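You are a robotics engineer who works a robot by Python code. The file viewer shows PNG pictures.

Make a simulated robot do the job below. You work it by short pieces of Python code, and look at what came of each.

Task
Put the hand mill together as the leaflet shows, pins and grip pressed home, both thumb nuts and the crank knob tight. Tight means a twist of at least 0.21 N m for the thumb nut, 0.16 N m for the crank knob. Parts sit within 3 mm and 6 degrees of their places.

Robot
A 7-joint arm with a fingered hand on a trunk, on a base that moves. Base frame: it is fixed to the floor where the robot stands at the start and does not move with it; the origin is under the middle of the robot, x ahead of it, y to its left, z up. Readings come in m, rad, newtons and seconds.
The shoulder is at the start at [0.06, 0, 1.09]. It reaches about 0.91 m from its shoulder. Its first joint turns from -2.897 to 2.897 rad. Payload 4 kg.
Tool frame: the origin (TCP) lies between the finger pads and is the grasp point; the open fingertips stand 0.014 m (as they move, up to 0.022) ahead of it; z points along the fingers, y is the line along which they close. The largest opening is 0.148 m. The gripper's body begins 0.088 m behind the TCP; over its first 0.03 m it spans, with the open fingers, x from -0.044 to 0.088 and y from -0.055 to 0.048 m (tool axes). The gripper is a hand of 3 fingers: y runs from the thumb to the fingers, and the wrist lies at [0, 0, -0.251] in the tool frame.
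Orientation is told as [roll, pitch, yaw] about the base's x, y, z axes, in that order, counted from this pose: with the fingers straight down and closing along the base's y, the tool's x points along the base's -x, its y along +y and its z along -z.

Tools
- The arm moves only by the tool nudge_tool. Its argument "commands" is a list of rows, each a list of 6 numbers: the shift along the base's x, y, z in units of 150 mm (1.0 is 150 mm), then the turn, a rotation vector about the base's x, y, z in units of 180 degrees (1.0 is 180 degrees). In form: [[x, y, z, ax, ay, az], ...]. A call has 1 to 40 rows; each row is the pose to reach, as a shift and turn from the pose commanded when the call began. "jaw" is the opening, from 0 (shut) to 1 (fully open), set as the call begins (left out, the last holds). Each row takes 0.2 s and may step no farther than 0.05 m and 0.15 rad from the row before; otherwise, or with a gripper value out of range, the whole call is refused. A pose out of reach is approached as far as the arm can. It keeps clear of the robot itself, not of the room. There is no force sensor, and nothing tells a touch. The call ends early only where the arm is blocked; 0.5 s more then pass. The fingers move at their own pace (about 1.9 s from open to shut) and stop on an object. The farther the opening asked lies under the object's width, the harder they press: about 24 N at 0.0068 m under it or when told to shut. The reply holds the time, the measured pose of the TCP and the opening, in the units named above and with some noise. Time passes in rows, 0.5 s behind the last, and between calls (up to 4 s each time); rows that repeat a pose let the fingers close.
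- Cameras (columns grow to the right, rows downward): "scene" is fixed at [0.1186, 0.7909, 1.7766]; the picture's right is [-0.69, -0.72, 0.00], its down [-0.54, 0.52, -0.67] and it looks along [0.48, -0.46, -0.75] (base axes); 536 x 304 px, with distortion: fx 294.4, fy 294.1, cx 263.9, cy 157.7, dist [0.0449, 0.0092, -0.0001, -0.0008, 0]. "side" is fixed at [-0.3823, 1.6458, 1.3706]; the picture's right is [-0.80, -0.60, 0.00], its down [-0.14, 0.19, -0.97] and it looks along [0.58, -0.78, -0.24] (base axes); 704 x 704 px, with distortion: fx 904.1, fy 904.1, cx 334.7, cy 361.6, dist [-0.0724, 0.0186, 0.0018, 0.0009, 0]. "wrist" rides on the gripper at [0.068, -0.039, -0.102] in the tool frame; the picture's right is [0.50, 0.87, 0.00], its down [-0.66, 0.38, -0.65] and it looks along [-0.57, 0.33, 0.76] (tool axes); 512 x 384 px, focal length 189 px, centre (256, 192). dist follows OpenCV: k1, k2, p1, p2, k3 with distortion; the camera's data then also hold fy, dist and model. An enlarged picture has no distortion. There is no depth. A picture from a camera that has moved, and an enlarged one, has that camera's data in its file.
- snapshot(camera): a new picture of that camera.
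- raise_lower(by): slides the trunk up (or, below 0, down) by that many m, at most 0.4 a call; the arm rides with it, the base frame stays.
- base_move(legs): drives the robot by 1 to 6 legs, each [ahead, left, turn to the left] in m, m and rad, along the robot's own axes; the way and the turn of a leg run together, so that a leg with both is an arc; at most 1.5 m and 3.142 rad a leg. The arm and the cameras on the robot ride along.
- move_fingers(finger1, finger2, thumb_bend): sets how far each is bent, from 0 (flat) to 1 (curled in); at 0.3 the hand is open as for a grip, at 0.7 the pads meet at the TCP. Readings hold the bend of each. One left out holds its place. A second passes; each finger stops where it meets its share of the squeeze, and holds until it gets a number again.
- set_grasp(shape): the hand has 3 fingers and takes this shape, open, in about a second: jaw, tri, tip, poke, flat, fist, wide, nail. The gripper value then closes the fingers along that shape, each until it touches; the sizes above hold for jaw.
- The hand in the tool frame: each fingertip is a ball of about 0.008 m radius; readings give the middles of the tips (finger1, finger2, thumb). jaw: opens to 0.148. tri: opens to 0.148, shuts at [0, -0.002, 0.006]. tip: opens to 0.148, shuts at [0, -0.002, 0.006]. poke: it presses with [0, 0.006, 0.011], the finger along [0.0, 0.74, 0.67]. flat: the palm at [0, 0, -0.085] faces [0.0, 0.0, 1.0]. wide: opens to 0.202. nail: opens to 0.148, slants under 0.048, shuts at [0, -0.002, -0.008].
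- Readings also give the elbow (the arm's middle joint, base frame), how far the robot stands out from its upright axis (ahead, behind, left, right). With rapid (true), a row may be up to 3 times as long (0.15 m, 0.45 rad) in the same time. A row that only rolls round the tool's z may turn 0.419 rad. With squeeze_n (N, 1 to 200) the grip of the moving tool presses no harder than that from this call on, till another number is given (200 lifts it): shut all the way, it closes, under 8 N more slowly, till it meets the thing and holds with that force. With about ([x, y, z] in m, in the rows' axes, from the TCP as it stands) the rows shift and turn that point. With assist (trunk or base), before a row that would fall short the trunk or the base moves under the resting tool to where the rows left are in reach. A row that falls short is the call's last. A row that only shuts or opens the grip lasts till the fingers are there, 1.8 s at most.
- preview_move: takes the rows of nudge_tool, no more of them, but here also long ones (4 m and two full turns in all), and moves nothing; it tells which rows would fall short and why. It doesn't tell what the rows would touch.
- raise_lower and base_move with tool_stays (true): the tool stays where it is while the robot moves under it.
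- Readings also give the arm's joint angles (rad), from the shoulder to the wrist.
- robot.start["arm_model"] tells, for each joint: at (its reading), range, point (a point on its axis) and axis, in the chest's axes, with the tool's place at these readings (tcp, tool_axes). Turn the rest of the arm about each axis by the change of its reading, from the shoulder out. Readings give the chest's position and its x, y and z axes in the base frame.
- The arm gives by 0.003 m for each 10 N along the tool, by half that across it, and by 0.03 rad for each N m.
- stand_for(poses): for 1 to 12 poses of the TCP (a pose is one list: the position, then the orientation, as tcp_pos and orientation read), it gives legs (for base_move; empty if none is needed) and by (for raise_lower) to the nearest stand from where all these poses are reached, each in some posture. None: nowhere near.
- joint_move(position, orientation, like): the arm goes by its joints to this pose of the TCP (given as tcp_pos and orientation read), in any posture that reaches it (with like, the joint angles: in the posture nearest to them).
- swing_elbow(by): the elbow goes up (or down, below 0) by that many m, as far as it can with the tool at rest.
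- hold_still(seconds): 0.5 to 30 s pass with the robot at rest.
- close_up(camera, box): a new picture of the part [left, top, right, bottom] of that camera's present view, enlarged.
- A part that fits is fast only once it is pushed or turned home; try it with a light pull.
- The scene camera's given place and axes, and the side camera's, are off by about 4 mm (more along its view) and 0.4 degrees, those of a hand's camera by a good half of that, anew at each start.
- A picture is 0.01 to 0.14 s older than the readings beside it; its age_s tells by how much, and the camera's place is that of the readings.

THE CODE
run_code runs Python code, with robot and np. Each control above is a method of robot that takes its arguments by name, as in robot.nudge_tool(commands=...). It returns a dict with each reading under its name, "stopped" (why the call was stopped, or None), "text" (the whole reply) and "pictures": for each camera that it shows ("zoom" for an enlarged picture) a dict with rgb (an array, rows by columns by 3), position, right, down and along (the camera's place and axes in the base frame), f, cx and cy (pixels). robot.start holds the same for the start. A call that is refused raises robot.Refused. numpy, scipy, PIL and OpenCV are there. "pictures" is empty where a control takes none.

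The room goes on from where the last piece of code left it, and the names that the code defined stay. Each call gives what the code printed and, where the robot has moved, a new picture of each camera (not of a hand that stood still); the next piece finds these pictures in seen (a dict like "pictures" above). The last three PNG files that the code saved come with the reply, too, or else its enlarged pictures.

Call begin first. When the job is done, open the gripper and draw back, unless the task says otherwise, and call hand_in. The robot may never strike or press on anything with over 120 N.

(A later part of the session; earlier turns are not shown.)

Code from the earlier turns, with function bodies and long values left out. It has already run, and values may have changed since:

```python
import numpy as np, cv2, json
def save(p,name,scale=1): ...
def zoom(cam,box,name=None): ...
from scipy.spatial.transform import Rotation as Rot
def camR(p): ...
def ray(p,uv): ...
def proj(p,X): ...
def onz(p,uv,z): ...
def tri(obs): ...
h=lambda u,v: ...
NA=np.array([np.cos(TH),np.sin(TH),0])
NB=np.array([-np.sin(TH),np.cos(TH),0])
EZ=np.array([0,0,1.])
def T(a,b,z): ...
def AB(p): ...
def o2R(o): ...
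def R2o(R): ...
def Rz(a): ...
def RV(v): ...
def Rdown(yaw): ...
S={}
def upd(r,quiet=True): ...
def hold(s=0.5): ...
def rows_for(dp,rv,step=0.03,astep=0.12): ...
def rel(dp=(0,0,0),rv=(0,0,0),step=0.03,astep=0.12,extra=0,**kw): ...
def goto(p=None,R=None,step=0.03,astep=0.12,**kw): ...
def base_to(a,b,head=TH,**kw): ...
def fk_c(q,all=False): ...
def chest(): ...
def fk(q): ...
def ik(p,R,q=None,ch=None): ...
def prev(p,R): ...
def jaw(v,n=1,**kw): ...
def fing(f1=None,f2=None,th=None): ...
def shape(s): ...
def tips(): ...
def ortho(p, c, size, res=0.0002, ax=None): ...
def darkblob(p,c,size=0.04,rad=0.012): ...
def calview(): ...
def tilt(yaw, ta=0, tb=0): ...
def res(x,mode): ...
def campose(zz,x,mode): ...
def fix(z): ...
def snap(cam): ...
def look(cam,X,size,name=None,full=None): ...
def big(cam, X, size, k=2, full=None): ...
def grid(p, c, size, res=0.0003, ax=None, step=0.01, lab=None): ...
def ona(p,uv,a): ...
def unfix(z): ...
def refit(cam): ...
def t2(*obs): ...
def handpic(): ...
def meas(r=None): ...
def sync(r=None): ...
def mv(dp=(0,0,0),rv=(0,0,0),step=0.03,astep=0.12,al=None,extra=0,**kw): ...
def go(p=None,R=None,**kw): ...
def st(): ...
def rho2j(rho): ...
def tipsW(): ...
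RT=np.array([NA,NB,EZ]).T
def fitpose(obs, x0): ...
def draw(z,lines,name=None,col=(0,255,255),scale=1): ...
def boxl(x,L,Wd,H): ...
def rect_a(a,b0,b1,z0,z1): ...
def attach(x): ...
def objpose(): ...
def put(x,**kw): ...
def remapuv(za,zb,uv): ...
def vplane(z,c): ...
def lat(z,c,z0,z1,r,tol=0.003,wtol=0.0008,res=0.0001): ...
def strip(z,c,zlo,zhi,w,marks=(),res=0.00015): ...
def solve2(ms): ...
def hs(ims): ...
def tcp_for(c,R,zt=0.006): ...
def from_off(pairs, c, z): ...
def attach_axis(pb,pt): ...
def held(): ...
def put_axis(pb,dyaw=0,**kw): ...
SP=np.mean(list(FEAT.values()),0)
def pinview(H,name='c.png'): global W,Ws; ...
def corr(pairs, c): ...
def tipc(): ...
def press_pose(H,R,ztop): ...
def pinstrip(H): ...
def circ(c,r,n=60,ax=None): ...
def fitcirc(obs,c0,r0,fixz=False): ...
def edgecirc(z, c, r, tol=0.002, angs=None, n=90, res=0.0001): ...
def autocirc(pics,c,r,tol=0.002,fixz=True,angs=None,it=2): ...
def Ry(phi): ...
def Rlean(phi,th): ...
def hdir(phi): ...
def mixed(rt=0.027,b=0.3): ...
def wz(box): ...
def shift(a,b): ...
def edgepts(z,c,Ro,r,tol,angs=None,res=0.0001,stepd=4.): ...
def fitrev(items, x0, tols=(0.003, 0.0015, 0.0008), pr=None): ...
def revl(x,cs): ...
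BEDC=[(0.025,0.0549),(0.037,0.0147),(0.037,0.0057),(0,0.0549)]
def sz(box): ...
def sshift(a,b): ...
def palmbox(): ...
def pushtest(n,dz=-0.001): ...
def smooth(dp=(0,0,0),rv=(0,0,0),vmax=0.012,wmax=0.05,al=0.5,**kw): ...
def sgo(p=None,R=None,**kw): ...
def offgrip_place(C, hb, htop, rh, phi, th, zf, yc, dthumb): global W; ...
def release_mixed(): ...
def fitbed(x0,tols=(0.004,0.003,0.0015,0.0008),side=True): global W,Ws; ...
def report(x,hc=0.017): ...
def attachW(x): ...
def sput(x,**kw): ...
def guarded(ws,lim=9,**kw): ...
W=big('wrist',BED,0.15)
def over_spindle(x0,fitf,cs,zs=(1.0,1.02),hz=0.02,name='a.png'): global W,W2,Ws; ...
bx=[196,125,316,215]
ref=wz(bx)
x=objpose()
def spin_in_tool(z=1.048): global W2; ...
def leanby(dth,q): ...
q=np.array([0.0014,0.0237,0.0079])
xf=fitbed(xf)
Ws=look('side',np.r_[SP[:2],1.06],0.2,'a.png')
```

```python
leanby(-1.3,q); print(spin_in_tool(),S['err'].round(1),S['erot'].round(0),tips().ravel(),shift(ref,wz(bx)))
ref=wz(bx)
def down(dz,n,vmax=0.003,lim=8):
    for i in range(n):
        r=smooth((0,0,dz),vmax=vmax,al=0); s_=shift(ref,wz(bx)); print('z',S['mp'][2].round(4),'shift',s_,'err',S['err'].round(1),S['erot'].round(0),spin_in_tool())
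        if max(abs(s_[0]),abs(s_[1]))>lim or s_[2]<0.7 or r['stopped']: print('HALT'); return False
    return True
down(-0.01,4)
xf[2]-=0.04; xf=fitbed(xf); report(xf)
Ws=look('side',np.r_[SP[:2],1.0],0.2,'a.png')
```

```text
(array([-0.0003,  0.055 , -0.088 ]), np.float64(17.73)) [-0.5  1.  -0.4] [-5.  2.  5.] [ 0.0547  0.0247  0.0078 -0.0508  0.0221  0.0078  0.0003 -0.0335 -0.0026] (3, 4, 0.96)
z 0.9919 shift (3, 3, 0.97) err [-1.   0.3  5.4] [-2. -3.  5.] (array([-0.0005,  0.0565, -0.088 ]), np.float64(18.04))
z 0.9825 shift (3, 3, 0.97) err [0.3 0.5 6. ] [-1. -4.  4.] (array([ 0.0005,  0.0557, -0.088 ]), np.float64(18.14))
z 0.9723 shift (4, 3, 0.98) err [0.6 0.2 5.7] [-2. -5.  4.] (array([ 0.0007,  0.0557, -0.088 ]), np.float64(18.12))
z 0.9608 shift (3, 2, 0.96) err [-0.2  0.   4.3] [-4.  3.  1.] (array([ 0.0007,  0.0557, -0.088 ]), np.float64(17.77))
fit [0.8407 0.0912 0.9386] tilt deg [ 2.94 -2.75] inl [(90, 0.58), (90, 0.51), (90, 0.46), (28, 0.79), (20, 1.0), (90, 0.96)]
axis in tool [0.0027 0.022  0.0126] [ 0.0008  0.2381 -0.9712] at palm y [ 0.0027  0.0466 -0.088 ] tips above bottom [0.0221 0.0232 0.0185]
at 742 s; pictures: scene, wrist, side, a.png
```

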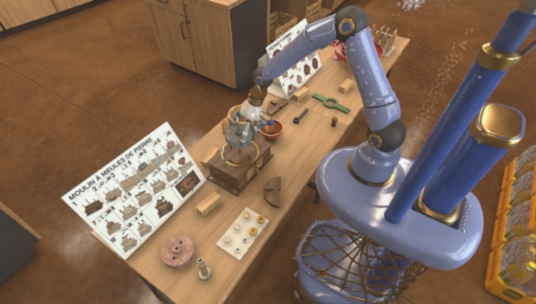

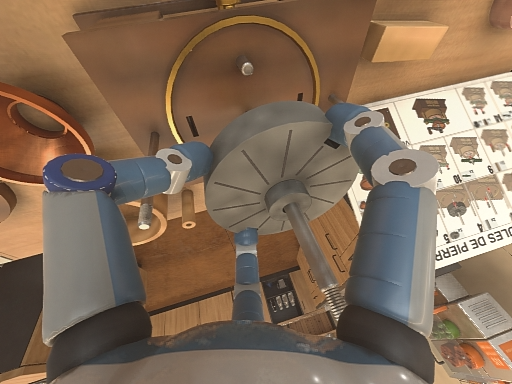

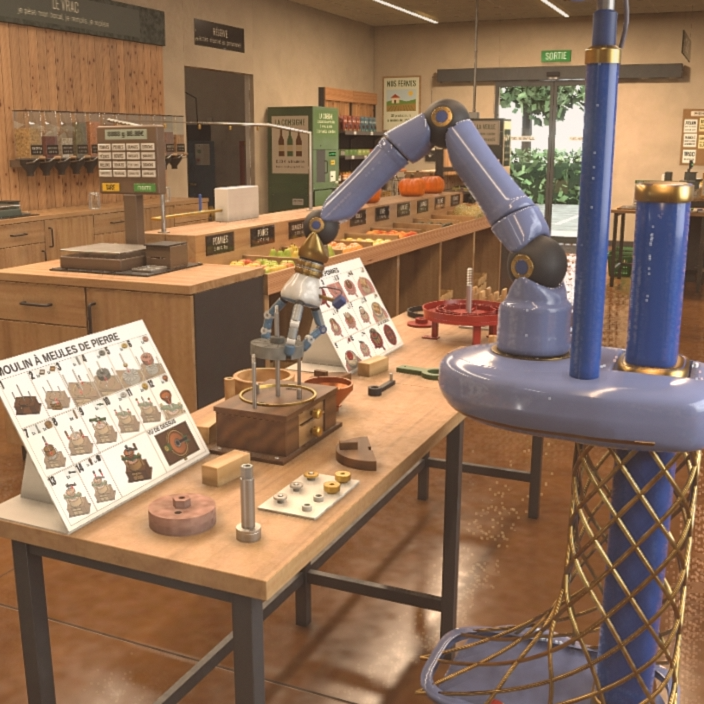

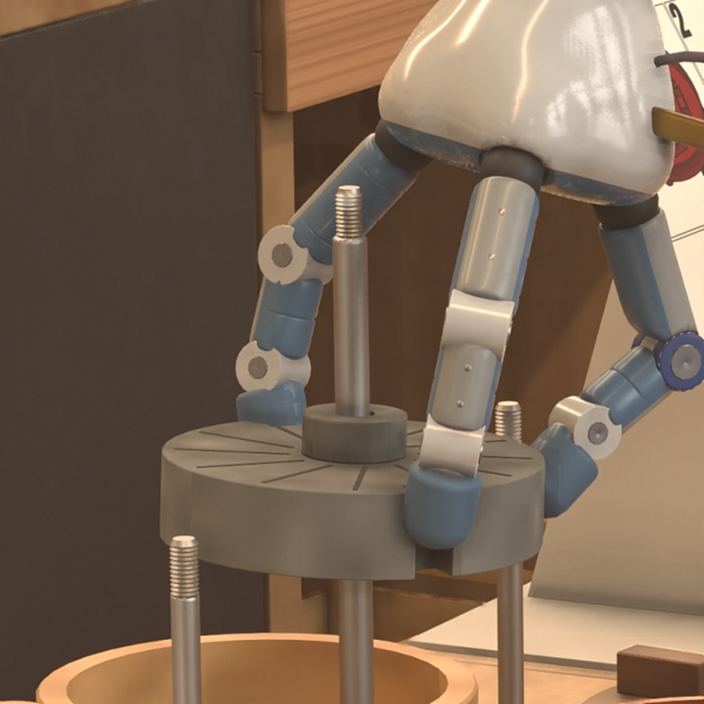

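```python
leanby(-0.6,q); print(spin_in_tool(),S['err'].round(1),S['erot'].round(0),tips().ravel(),shift(ref,wz(bx)))
down(-0.005,5,vmax=0.002,lim=10)
Ws=look('side',np.r_[SP[:2],0.97],0.22,'a.png')
```

```text
(array([ 0.0008,  0.0546, -0.088 ]), np.float64(17.42)) [0.2 0.2 1.9] [-1. -1.  2.] [ 0.055   0.0238  0.0081 -0.0513  0.0234  0.0065 -0.0005 -0.0341 -0.0025] (1, 0, 0.96)
z 0.9555 shift (3, 1, 0.97) err [ 0.2 -0.3  3.7] [-1. -0.  2.] (array([ 0.0011,  0.0551, -0.088 ]), np.float64(17.4))
z 0.9512 shift (2, 1, 0.98) err [-1.   0.4  4.4] [-1.  1.  1.] (array([-0.0001,  0.0552, -0.088 ]), np.float64(17.4))
z 0.9448 shift (3, 2, 0.98) err [-0.8  0.9  3. ] [-1.  2.  2.] (array([-0.0001,  0.0546, -0.088 ]), np.float64(17.34))
z 0.9408 shift (3, 2, 0.98) err [-0.5 -0.3  4. ] [-1.  2.  3.] (array([ 0.0008,  0.0554, -0.088 ]), np.float64(17.35))
z 0.9343 shift (3, 2, 0.98) err [-0.6  0.9  2.5] [-0.  0.  3.] (array([-0.0001,  0.0546, -0.088 ]), np.float64(17.43))
at 748 s; pictures: scene, wrist, side, a.png
```

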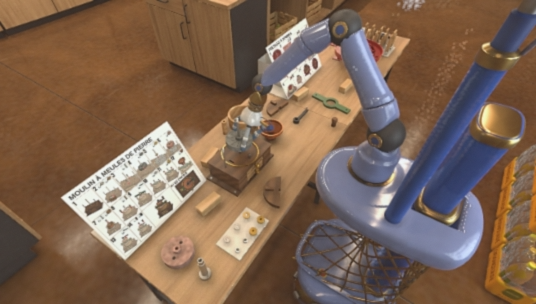

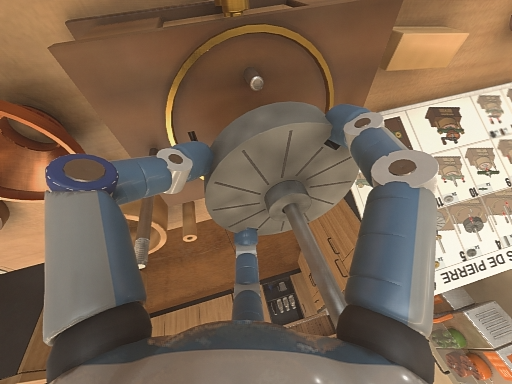

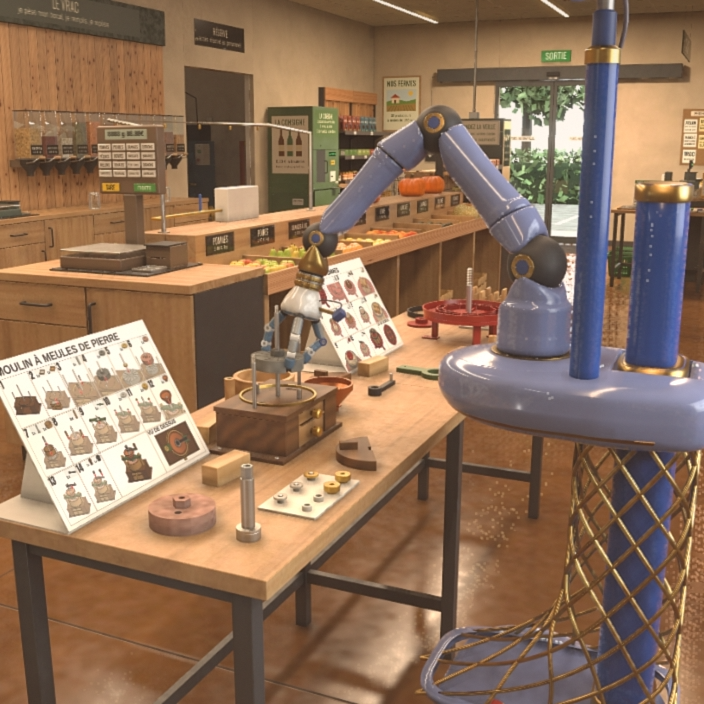

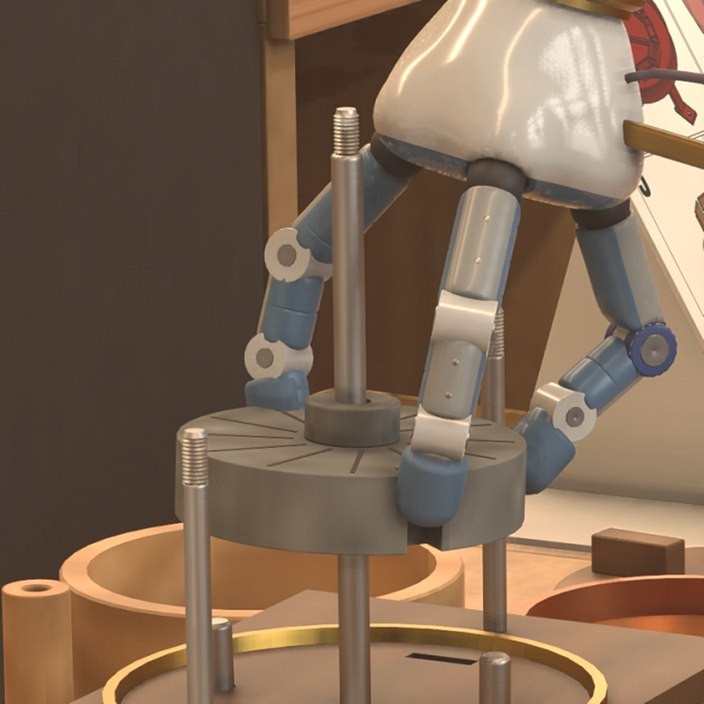

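```python
down(-0.011,3,vmax=0.003,lim=10)
xf=objpose(); print(xf)
xf=fitbed(np.r_[SP@NA,SP@NB,S['mp'][2]-0.0175,np.radians(1.5),np.radians(-1.3)]); report(xf)
save(draw(Ws,revl(xf,BEDC)),'a.png')
```

```text
z 0.9222 shift (2, 1, 0.99) err [-0.9 -0.5  1.4] [-2.  3.  2.] (array([ 0.0006,  0.0557, -0.088 ]), np.float64(17.28))
z 0.9118 shift (1, 1, 0.98) err [-0.6  0.1  2.1] [0. 1. 3.] (array([ 0.0005,  0.0553, -0.088 ]), np.float64(17.41))
z 0.9006 shift (2, 2, 0.98) err [-0.7 -0.5  1.8] [-1.  3.  2.] (array([ 0.0008,  0.0556, -0.088 ]), np.float64(17.3))
[ 0.8416  0.0914  0.8824  0.0358 -0.0111 -0.6104]
fit [0.8423 0.0904 0.8831] tilt deg [ 1.85 -1.57] inl [(90, 0.61), (90, 0.58), (90, 0.7), (28, 0.86), (20, 0.95), (90, 0.78)]
axis in tool [0.0007 0.025  0.0083] [-0.0026  0.2567 -0.9665] at palm y [ 0.0005  0.0506 -0.088 ] tips above bottom [0.0177 0.0185 0.0123]
at 752 s; pictures: scene, wrist, side, a.png
```

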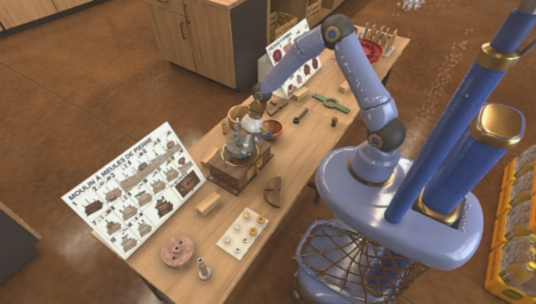

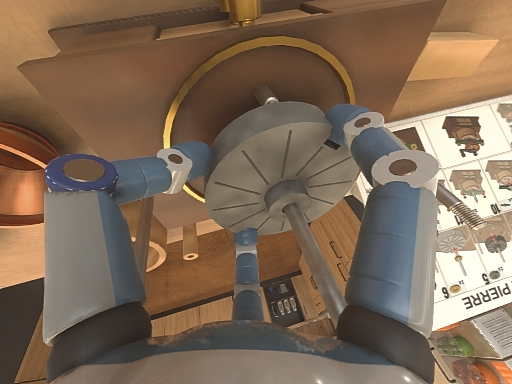

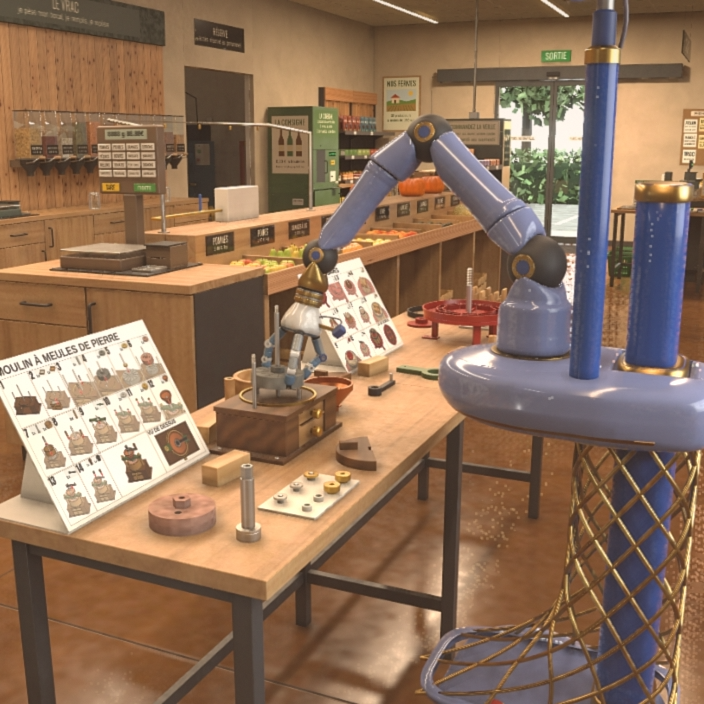

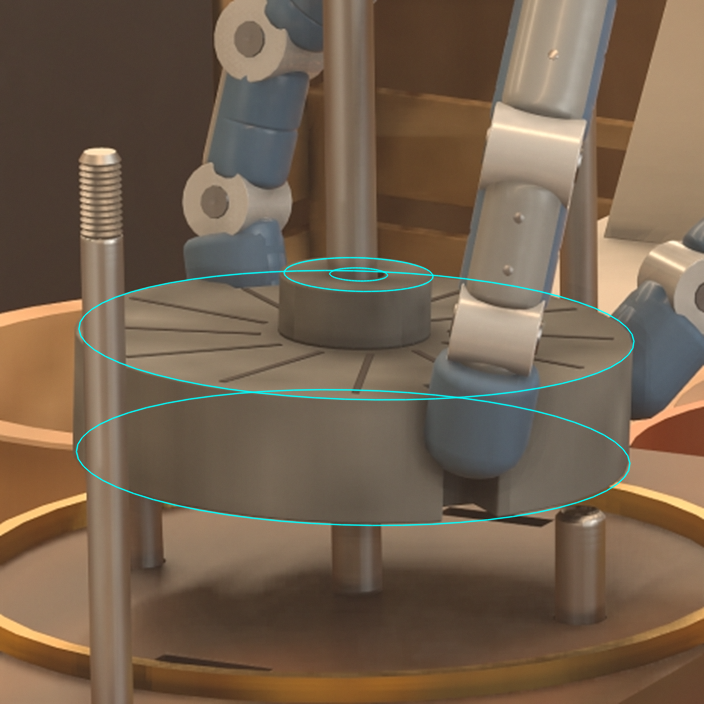

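```python
down(-0.003,2,vmax=0.001,lim=14)
print(S['bend'],tips().ravel())
xf[2]-=0.005; xf=fitbed(xf); report(xf)
save(draw(Ws,revl(xf,BEDC)),'a.png')
```

```text
z 0.8989 shift (2, 2, 0.98) err [-0.8 -0.7  3.1] [-0.  1.  2.] (array([ 0.0007,  0.056 , -0.088 ]), np.float64(17.42))
z 0.8959 shift (3, 3, 0.98) err [-1.5 -0.6  3.1] [-0.  4.  2.] (array([ 0.0003,  0.0561, -0.088 ]), np.float64(17.29))
[0.42, 0.44, 0.47] [ 0.0536  0.0254  0.0076 -0.0513  0.0234  0.0065 -0.0005 -0.0341 -0.0025]
fit [0.841  0.0903 0.8788] tilt deg [ 1.76 -1.22] inl [(90, 0.87), (90, 0.62), (90, 0.68), (28, 0.79), (20, 0.95), (90, 0.81)]
axis in tool [0.0009 0.0248 0.0079] [-0.0052  0.2614 -0.9652] at palm y [ 0.0004  0.0508 -0.088 ] tips above bottom [0.0172 0.0182 0.0116]
at 755 s; pictures: scene, wrist, side, a.png
```

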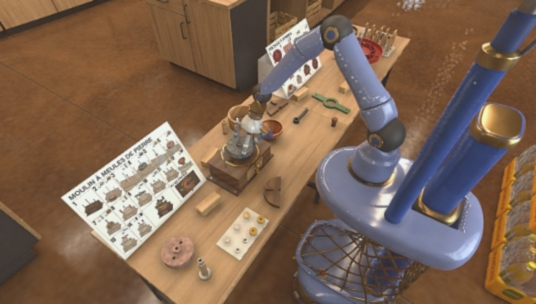

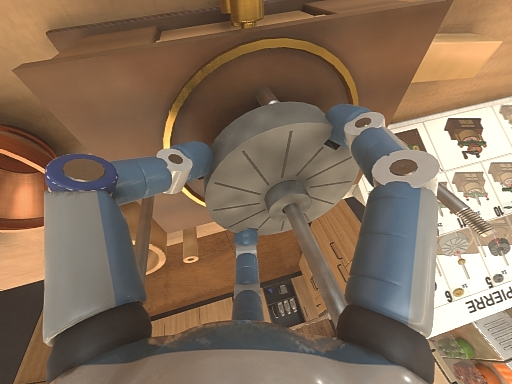

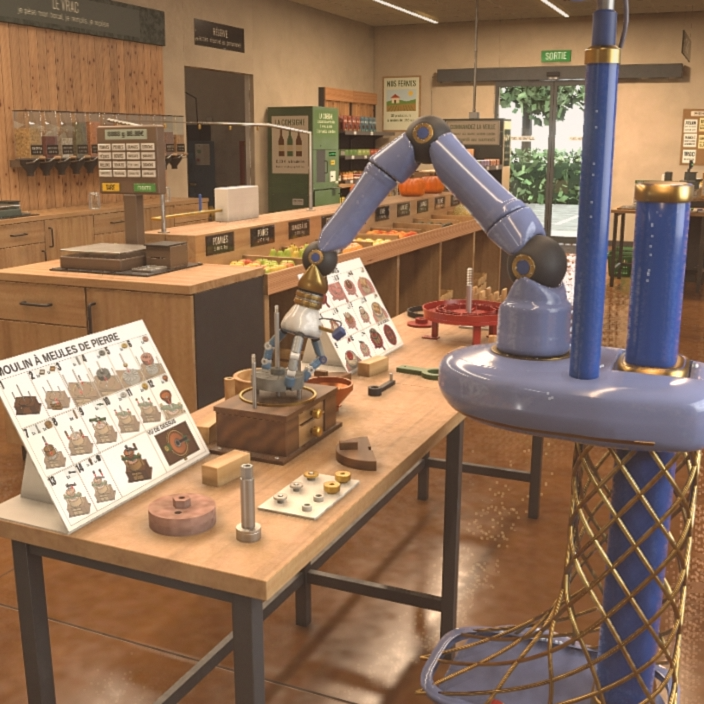

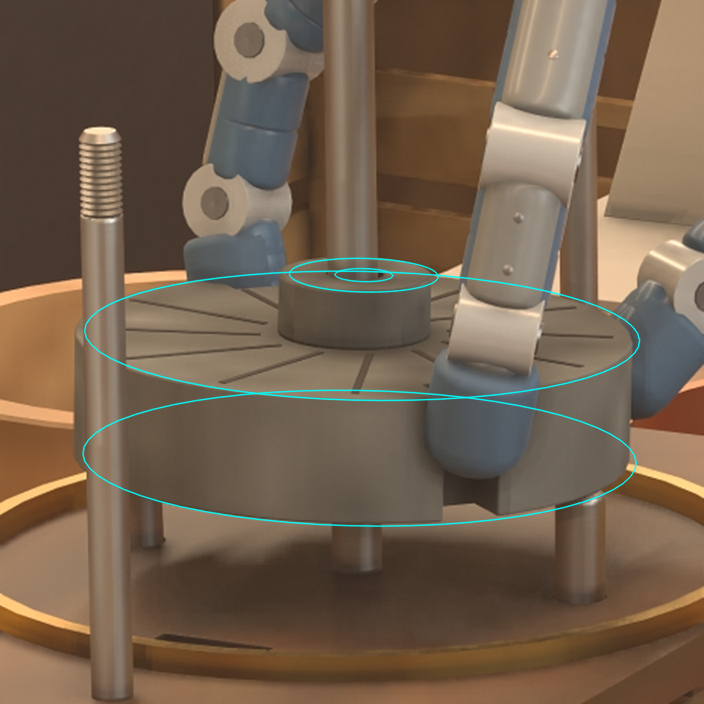

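```python
smooth((0,0,0.002),vmax=0.001,al=0)
fing(0.32,0.32); hold(); print(S['bend'],tips().ravel())
smooth(-0.004*hdir(54),vmax=0.002,al=0.5); print(spin_in_tool(),S['err'].round(1),tips().ravel())
def turn_about(c,deg,step=4,vmax=0.004,**kw):
    # turn the hand about a vertical axis through c
    n=int(max(1,np.ceil(abs(deg)/step))); c=np.r_[c[:2],S['cp'][2]]; rows=[]
    for i in range(1,n+1):
        a=np.radians(deg)*(i/n); dp=c+Rz(a)@(S['cp']-c)-S['cp']; rows.append([float(v) for v in np.r_[dp/0.15,0,0,a/np.pi]])
    r=upd(robot.nudge_tool(commands=rows,**kw)); S['cp']=S['cp']+dp; S['cR']=Rz(a)@S['cR']
    p,R=meas(r); S['mp'],S['mR']=p,R; S['err']=AB(p-S['cp'])*1000; S['erot']=AB(Rot.from_matrix(R@S['cR'].T).as_rotvec())*1000
    return r
def phiy(): 
    y=RT.T@S['mR'][:,1]; return round(np.degrees(np.arctan2(y[1],y[0])),1)
print(phiy(), [ (np.hypot(*(t-SP)[:2]).round(4),t[2].round(4)) for t in tipsW()])
Ws=look('side',np.r_[SP[:2],0.92],0.2,'a.png')
```

```text
[0.33, 0.43, 0.47] [ 0.0673  0.0338  0.0077 -0.0526  0.0244  0.0086 -0.0001 -0.0354 -0.0025]
(array([-0.0014,  0.0587, -0.088 ]), np.float64(17.16)) [-2.   1.4 -0.9] [ 0.0673  0.0338  0.0077 -0.0536  0.0254  0.0076 -0.0003 -0.0327 -0.0024]
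54.6 [(np.float64(0.0686), np.float64(0.8963)), (np.float64(0.0526), np.float64(0.8943)), (np.float64(0.0621), np.float64(0.8865))]
at 758 s; pictures: scene, wrist, side, a.png
```

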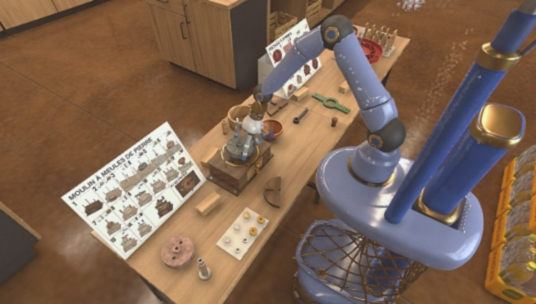

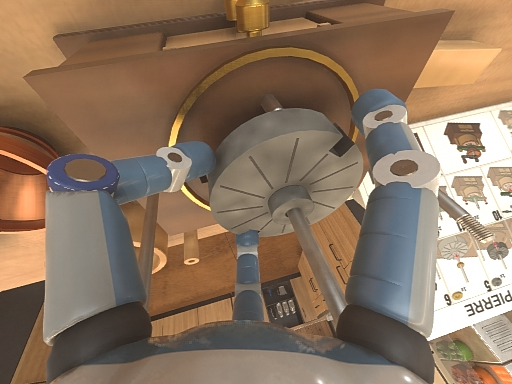

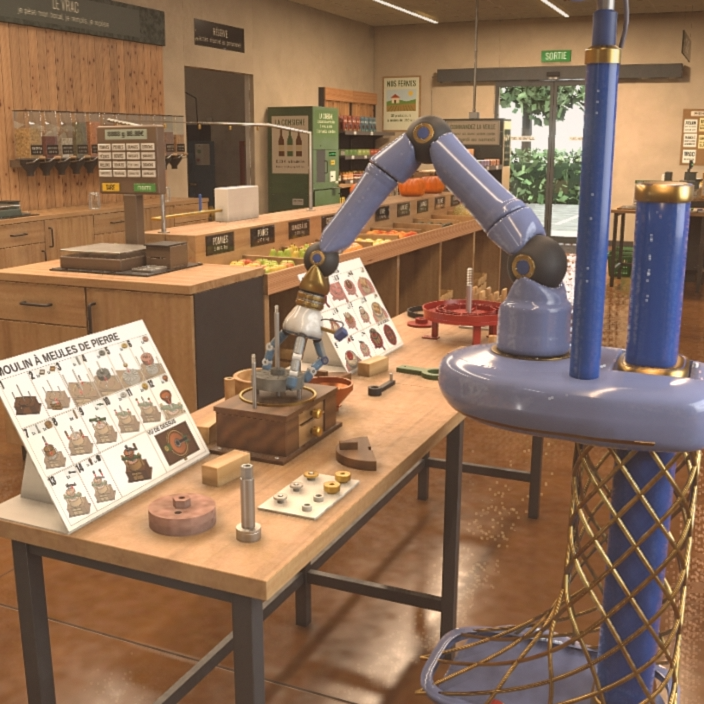

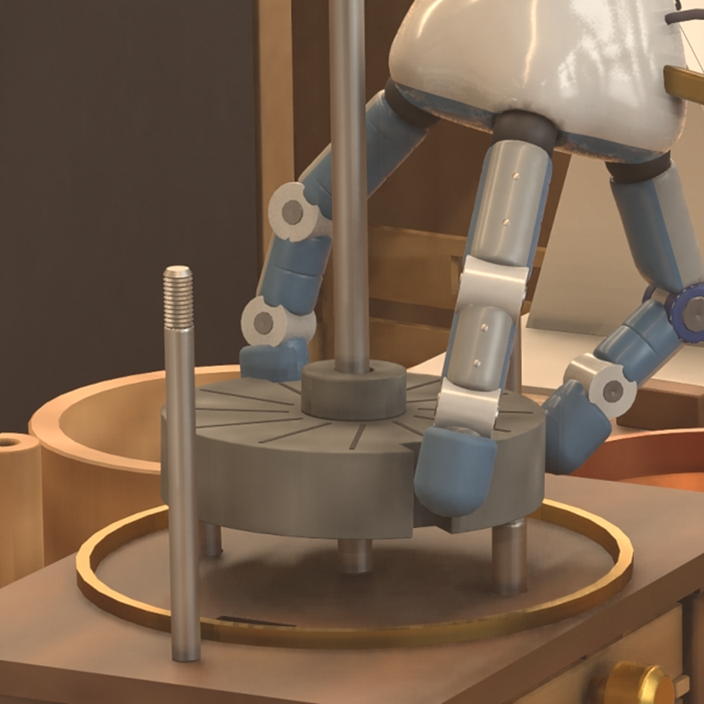

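```python
fing(0.32,0.32); hold(); print(S['bend'],tips().ravel())
if S['bend'][1]>0.36: fing(None,0.32); hold(); print(S['bend'],tips().ravel())
smooth((0,0,0.002),vmax=0.002,al=0.5)
print(phiy(), [ (np.hypot(*(t-SP)[:2]).round(4),t[2].round(4)) for t in tipsW()])
xf=fitbed(np.r_[SP@NA,SP@NB,0.8776,0,0]); report(xf)
c=RT@xf[:3]+[0,0,0.025]
save(grid(W,c,(0.14,0.14),0.0002),'a.png')
save(draw(Ws,revl(xf,BEDC)),'b.png')
```

```text
[0.32, 0.42, 0.48] [ 0.0678  0.0386  0.0059 -0.053   0.0249  0.0066 -0.0003 -0.0327 -0.0024]
[0.32, 0.42, 0.48] [ 0.0678  0.0386  0.0059 -0.053   0.0249  0.0066 -0.0003 -0.0327 -0.0024]
54.5 [(np.float64(0.0696), np.float64(0.9012)), (np.float64(0.0539), np.float64(0.8963)), (np.float64(0.0625), np.float64(0.8884))]
fit [0.8424 0.0908 0.8788] tilt deg [ 0.95 -1.05] inl [(90, 0.86), (90, 0.6), (90, 0.69), (28, 0.86), (20, 1.0), (90, 1.0)]
axis in tool [-0.0018  0.0293  0.0087] [ 0.0055  0.2674 -0.9636] at palm y [-0.0013  0.0561 -0.088 ] tips above bottom [0.0226 0.0173 0.0111]
at 763 s; pictures: scene, wrist, side, a.png, b.png
```

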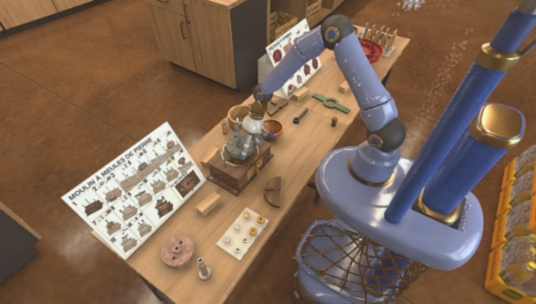

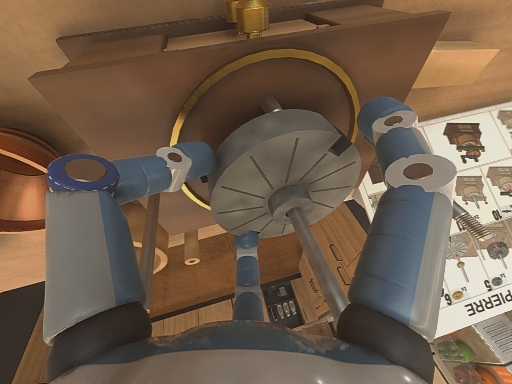

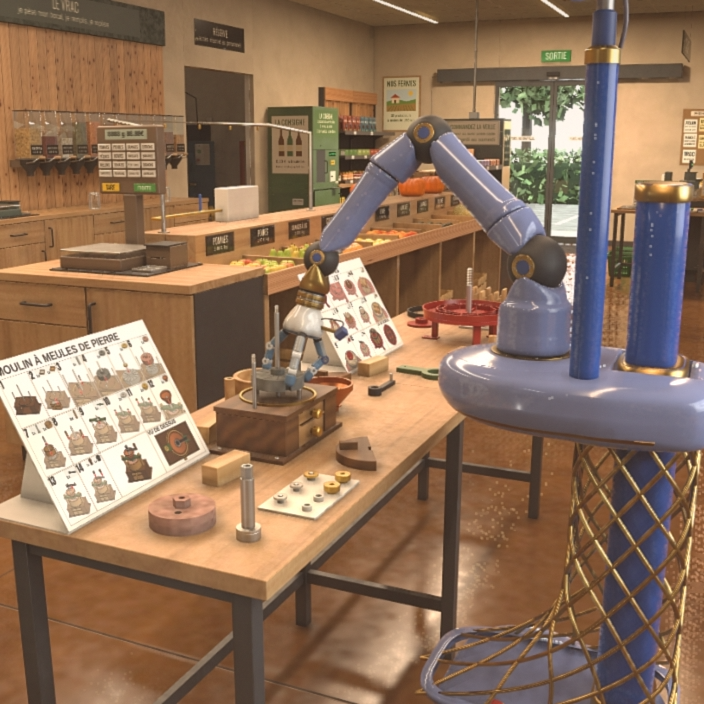

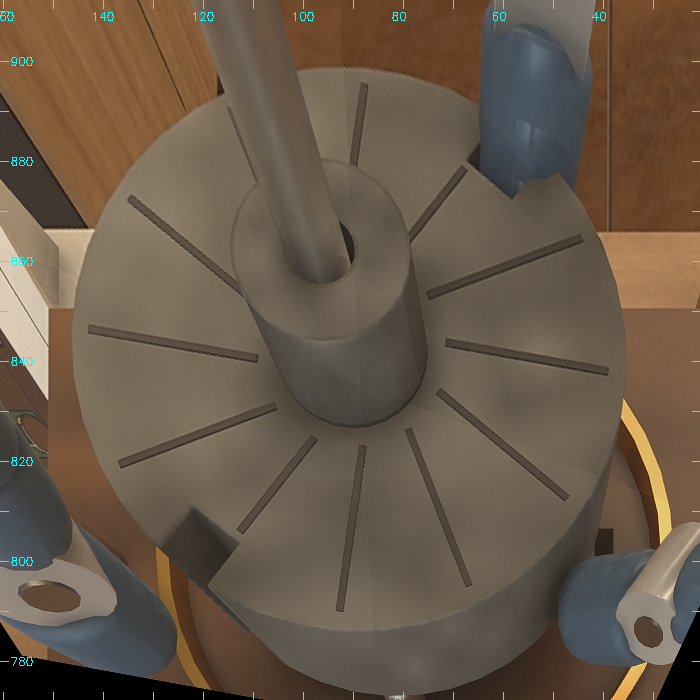

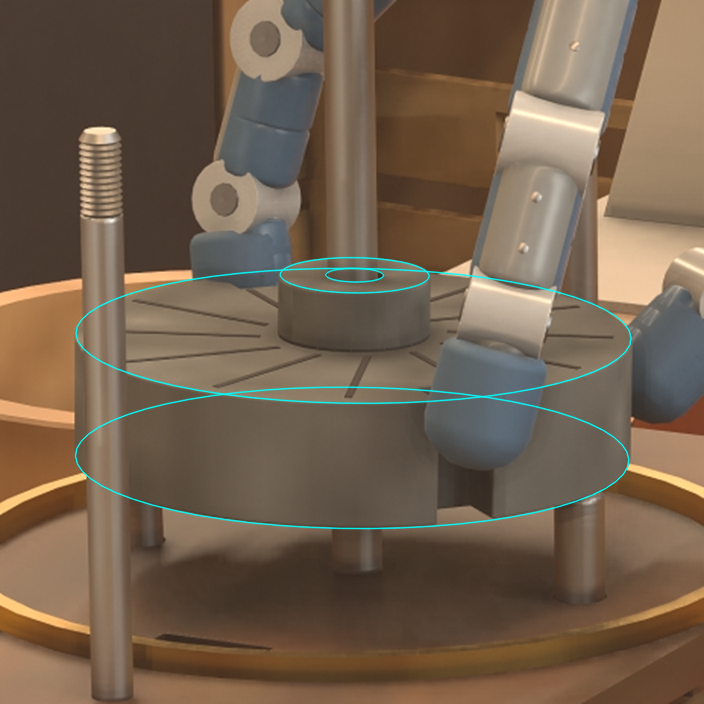

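```python
jaw(rho2j(0.070)); hold(); print(S['bend'],tips().ravel(),S['grip_width'])
p,R=meas(); S['mp'],S['mR']=p,R
print(phiy(), [ (np.hypot(*(t-SP)[:2]).round(4),t[2].round(4)) for t in tipsW()])
xf=fitbed(np.r_[SP@NA,SP@NB,0.8776,0,0]); report(xf)
c=RT@xf[:3]+[0,0,0.025]
save(grid(W,c,(0.14,0.14),0.0002),'a.png')
Ws=look('side',np.r_[SP[:2],0.92],0.24,'b.png')
```

```text
[0.37, 0.39, 0.37] [ 0.0606  0.034   0.0058 -0.0561  0.0321  0.0066  0.0001 -0.07    0.0062] 0.1214
54.2 [(np.float64(0.0632), np.float64(0.899)), (np.float64(0.0535), np.float64(0.8969)), (np.float64(0.0992), np.float64(0.8692))]
fit [0.8426 0.0907 0.8788] tilt deg [ 0.22 -1.54] inl [(90, 0.44), (90, 0.63), (90, 0.67), (28, 0.71), (20, 0.85), (90, 0.78)]
axis in tool [-0.0032  0.0328  0.0084] [ 0.0262  0.2603 -0.9652] at palm y [-0.0005  0.0588 -0.088 ] tips above bottom [ 0.0215  0.0171 -0.0076]
at 766 s; pictures: scene, wrist, side, a.png, b.png
```

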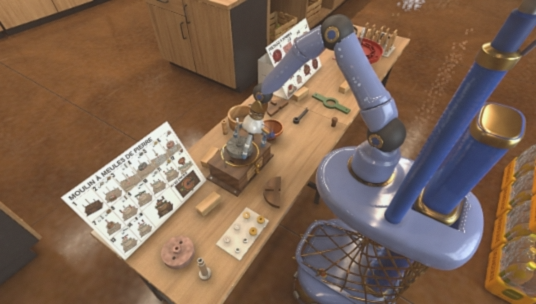

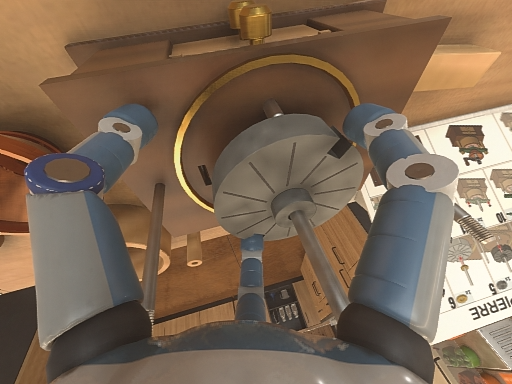

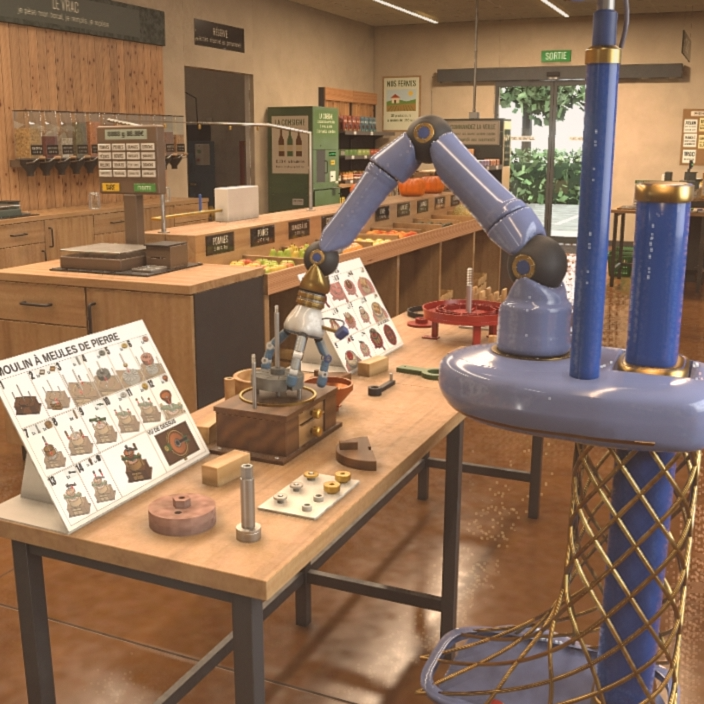

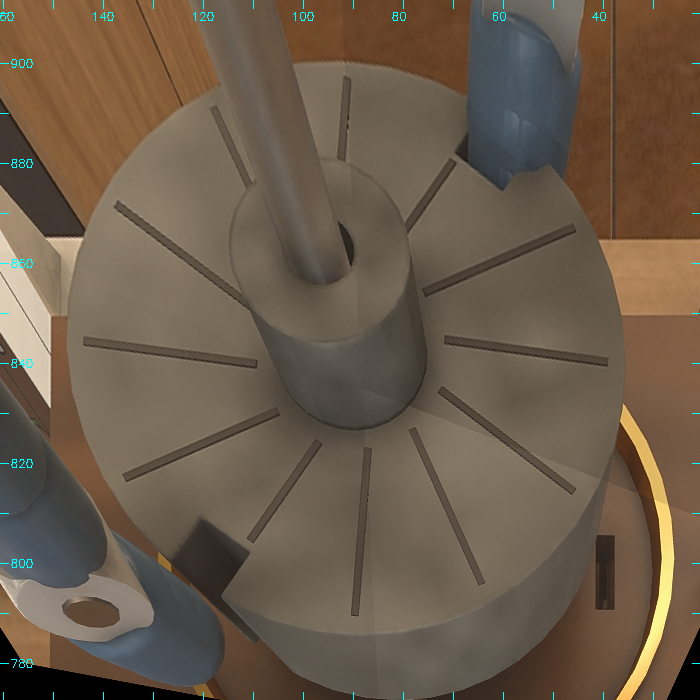

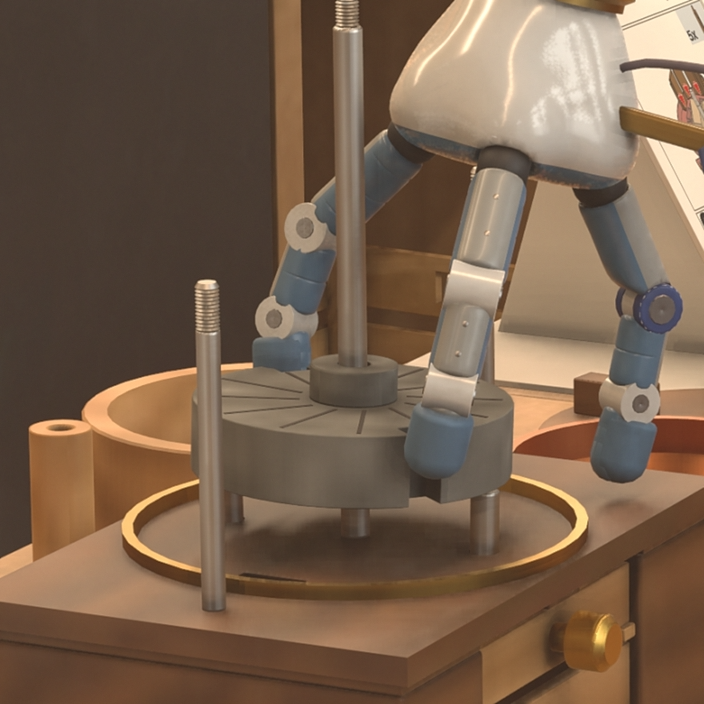

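```python
def rad(): 
    p,R=meas(); S['mp'],S['mR']=p,R
    return [(float(np.hypot(*(t-SP)[:2]).round(4)),float(t[2].round(4))) for t in tipsW()], (S['mR'].T@(S['mp']-S['cp'])*1000).round(1)
jaw(rho2j(0.076)); hold(); print(S['bend'],tips().ravel(),rad())
if np.hypot(*tips()[1,:2])<0.074:
    jaw(1.0); hold(); print(S['bend'],tips().ravel(),rad())
Ws=look('side',np.r_[SP[:2],0.92],0.24,'b.png')
```

```text
[0.33, 0.38, 0.34] [ 0.066   0.038   0.0061 -0.0594  0.034   0.0057 -0.0007 -0.0762  0.0061] ([(0.0711, 0.9007), (0.0544, 0.8985), (0.1065, 0.869)], array([ 4.3, -4.4, -0.7]))
[0.3, 0.3, 0.3] [ 0.0713  0.0406  0.0068 -0.0707  0.0405  0.0058 -0.0004 -0.0815  0.0051] ([(0.0694, 0.903), (0.0739, 0.9047), (0.1068, 0.868)], array([-2.9,  0.1, -1.6]))
at 773 s; pictures: scene, wrist, side, b.png
```

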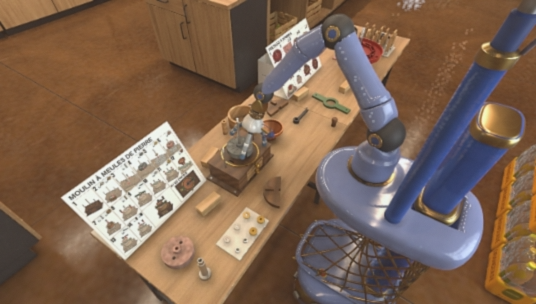

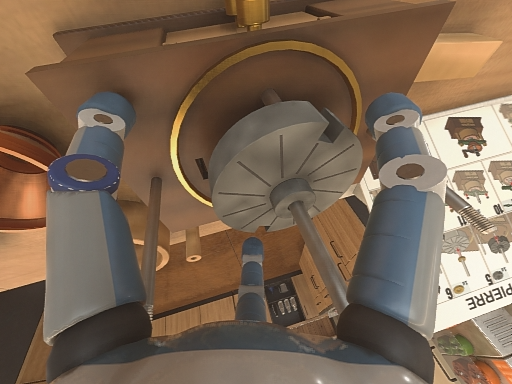

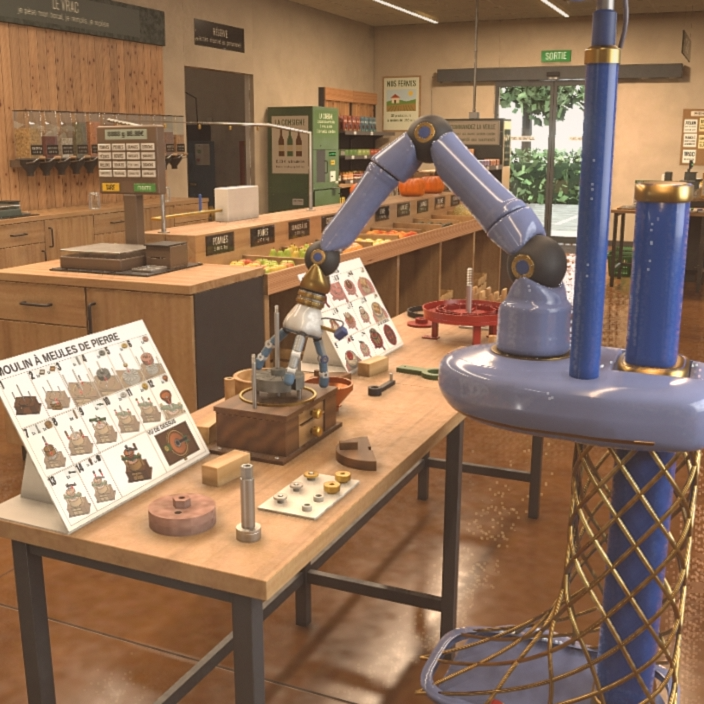

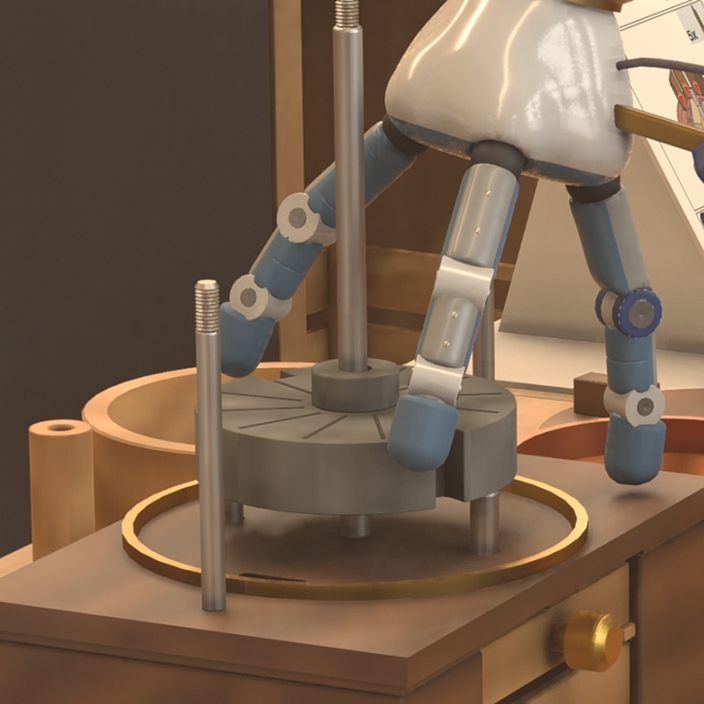

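```python
fing(None,None,0.47); hold(); print(S['bend'],tips().ravel(),rad())
xf=fitbed(np.r_[SP@NA,SP@NB,0.8776,np.radians(-2),0]); report(xf)
def notch(xf,pic,a0,span=12):
    # angle of the notch line from the grooves (12 grooves, 30 deg apart; first one 15 deg off the notch?) -> print dark-line angles
    Ro=RT@RV([xf[3],xf[4],0]); c=RT@xf[:3]+Ro[:,2]*0.025
    t=np.radians(np.arange(0,360,0.1)); rr=np.arange(0.024,0.042,0.001)
    X=c+rr[None,:,None]*(np.cos(t)[:,None,None]*Ro[:,0]+np.sin(t)[:,None,None]*Ro[:,1])
    uv=proj(pic,X.reshape(-1,3)).reshape(len(t),len(rr),2).astype(np.float32)
    return cv2.remap(np.asarray(pic['rgb']).astype(np.float32),uv[...,0],uv[...,1],cv2.INTER_LINEAR)
def topview(xf,pic,h=0.025,size=0.13,res=0.0002,marks=()):
    Ro=RT@RV([xf[3],xf[4],0]); c=RT@xf[:3]+Ro[:,2]*h
    im=np.ascontiguousarray(ortho(pic,c,(size,size),res,(-Ro[:,1],-Ro[:,0]))[0]); n=im.shape[0]
    def px(a,b): return (int(round(16*((n-1)/2-b/res))),int(round(16*((n-1)/2-a/res))))
    for ang in marks:
        u=np.array([np.cos(np.radians(ang)),np.sin(np.radians(ang))]); v=np.array([-u[1],u[0]])
        for s in (-1,1):
            cv2.line(im,px(*(0.044*u+s*0.0059*v)),px(*(0.058*u+s*0.0059*v)),(0,255,255),1,cv2.LINE_AA,4)
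    return im
save(topview(xf,W,marks=(157,337)),'a.png'); save(draw(Ws,revl(xf,BEDC)),'b.png')
```

```text
[0.3, 0.3, 0.38] [ 0.0713  0.0406  0.0068 -0.0707  0.0405  0.0058 -0.0005 -0.054   0.0068] ([(0.0694, 0.903), (0.0739, 0.9047), (0.0802, 0.8747)], array([-2.9,  0.1, -1.6]))
fit [0.8417 0.0902 0.8782] tilt deg [-0.26 -0.22] inl [(90, 0.76), (90, 0.69), (90, 0.63), (28, 0.75), (20, 0.9), (90, 0.89)]
axis in tool [0.0023 0.0282 0.0114] [-0.0001  0.3045 -0.9525] at palm y [ 0.0023  0.06   -0.088 ] tips above bottom [ 0.0252  0.0261 -0.0036]
at 775 s; pictures: scene, wrist, side, a.png, b.png
```

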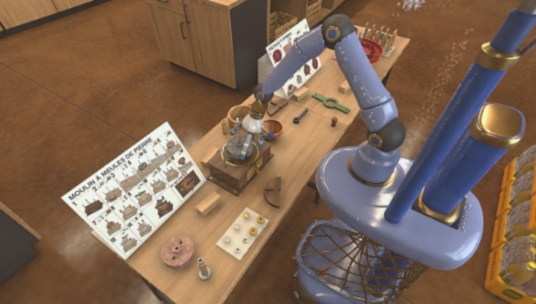

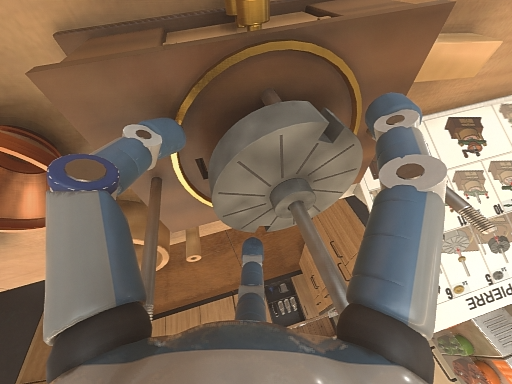

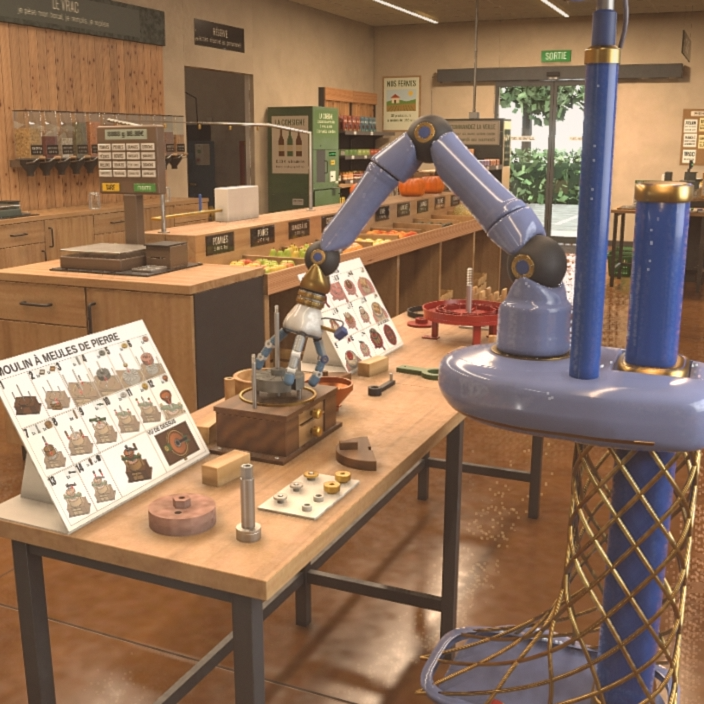

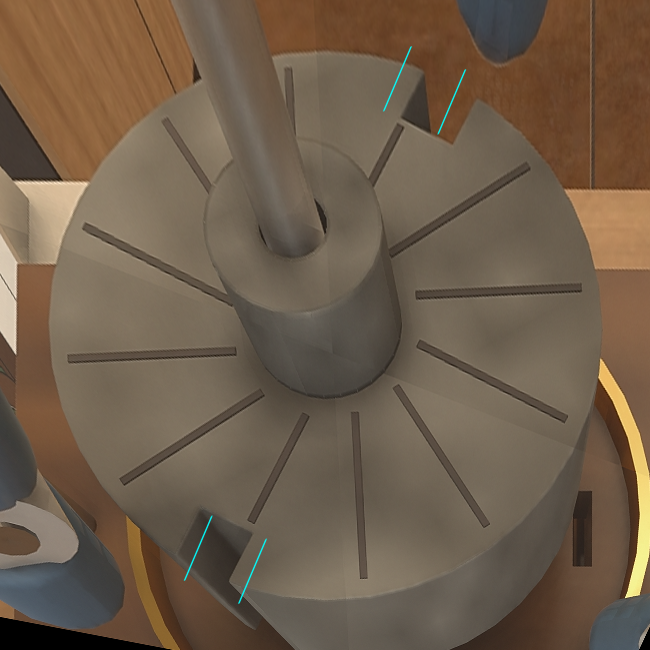

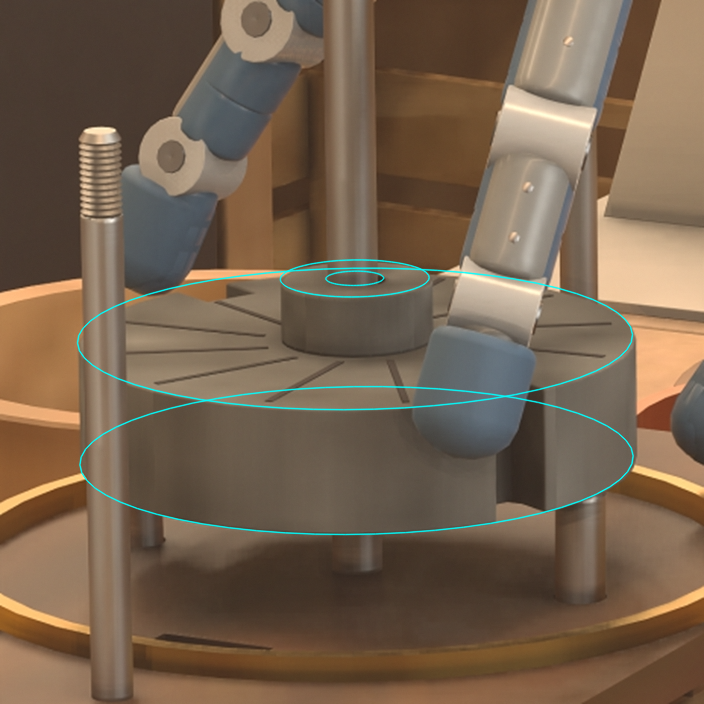

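```python
fing(None,None,0.51); hold(); print(S['bend'],tips().ravel(),rad())
sync()
turn_about(SP,-26.2,step=3); print(phiy(),rad(),S['err'].round(1))
def rimpose(C,phi,th,yc,zf,yf=0.036):
    R=Rlean(phi,th); up=R.T@EZ
    # tool point on the axis at the height of the finger tips
    f=np.array([0,yf,0.006]); q=np.array([0,yc,0.006]); q=q+up*((f-q)@up)
    return np.r_[C[:2],zf]-R@q,R
p,R=rimpose(SP,28,17.5,0.0265,0.8971); print(AB(p-S['cp'])*1000)
sgo(p,R,vmax=0.002,al=0.5); print(phiy(),rad(),spin_in_tool())
xf=fitbed(xf); report(xf)
Ws=look('side',np.r_[SP[:2],0.92],0.24,'b.png')
```

```text
[0.3, 0.3, 0.51] [ 0.0713  0.0406  0.0068 -0.0707  0.0405  0.0058 -0.0003 -0.0405  0.0051] ([(0.0694, 0.903), (0.0739, 0.9047), (0.0678, 0.8804)], array([-2.9,  0.1, -1.6]))
28.0 ([(0.0703, 0.9027), (0.0731, 0.9044), (0.0676, 0.88)], array([0.8, 0.1, 0.4])) [-0.2  0.8 -0.4]
[ 2.0644  3.8969 -5.5539]
28.2 ([(0.0728, 0.8975), (0.0713, 0.8992), (0.0655, 0.875)], array([ 0.2, -0.6, -0.3])) (array([-0.001 ,  0.0577, -0.088 ]), np.float64(17.6))
fit [0.8399 0.0898 0.8782] tilt deg [0.08 0.01] inl [(90, 0.91), (90, 0.46), (90, 0.84), (28, 0.86), (20, 0.85), (90, 0.76)]
axis in tool [-0.0005  0.0261  0.0051] [-0.007   0.3019 -0.9533] at palm y [-0.0012  0.0556 -0.088 ] tips above bottom [ 0.0192  0.0211 -0.0031]
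at 780 s; pictures: scene, wrist, side, b.png
```

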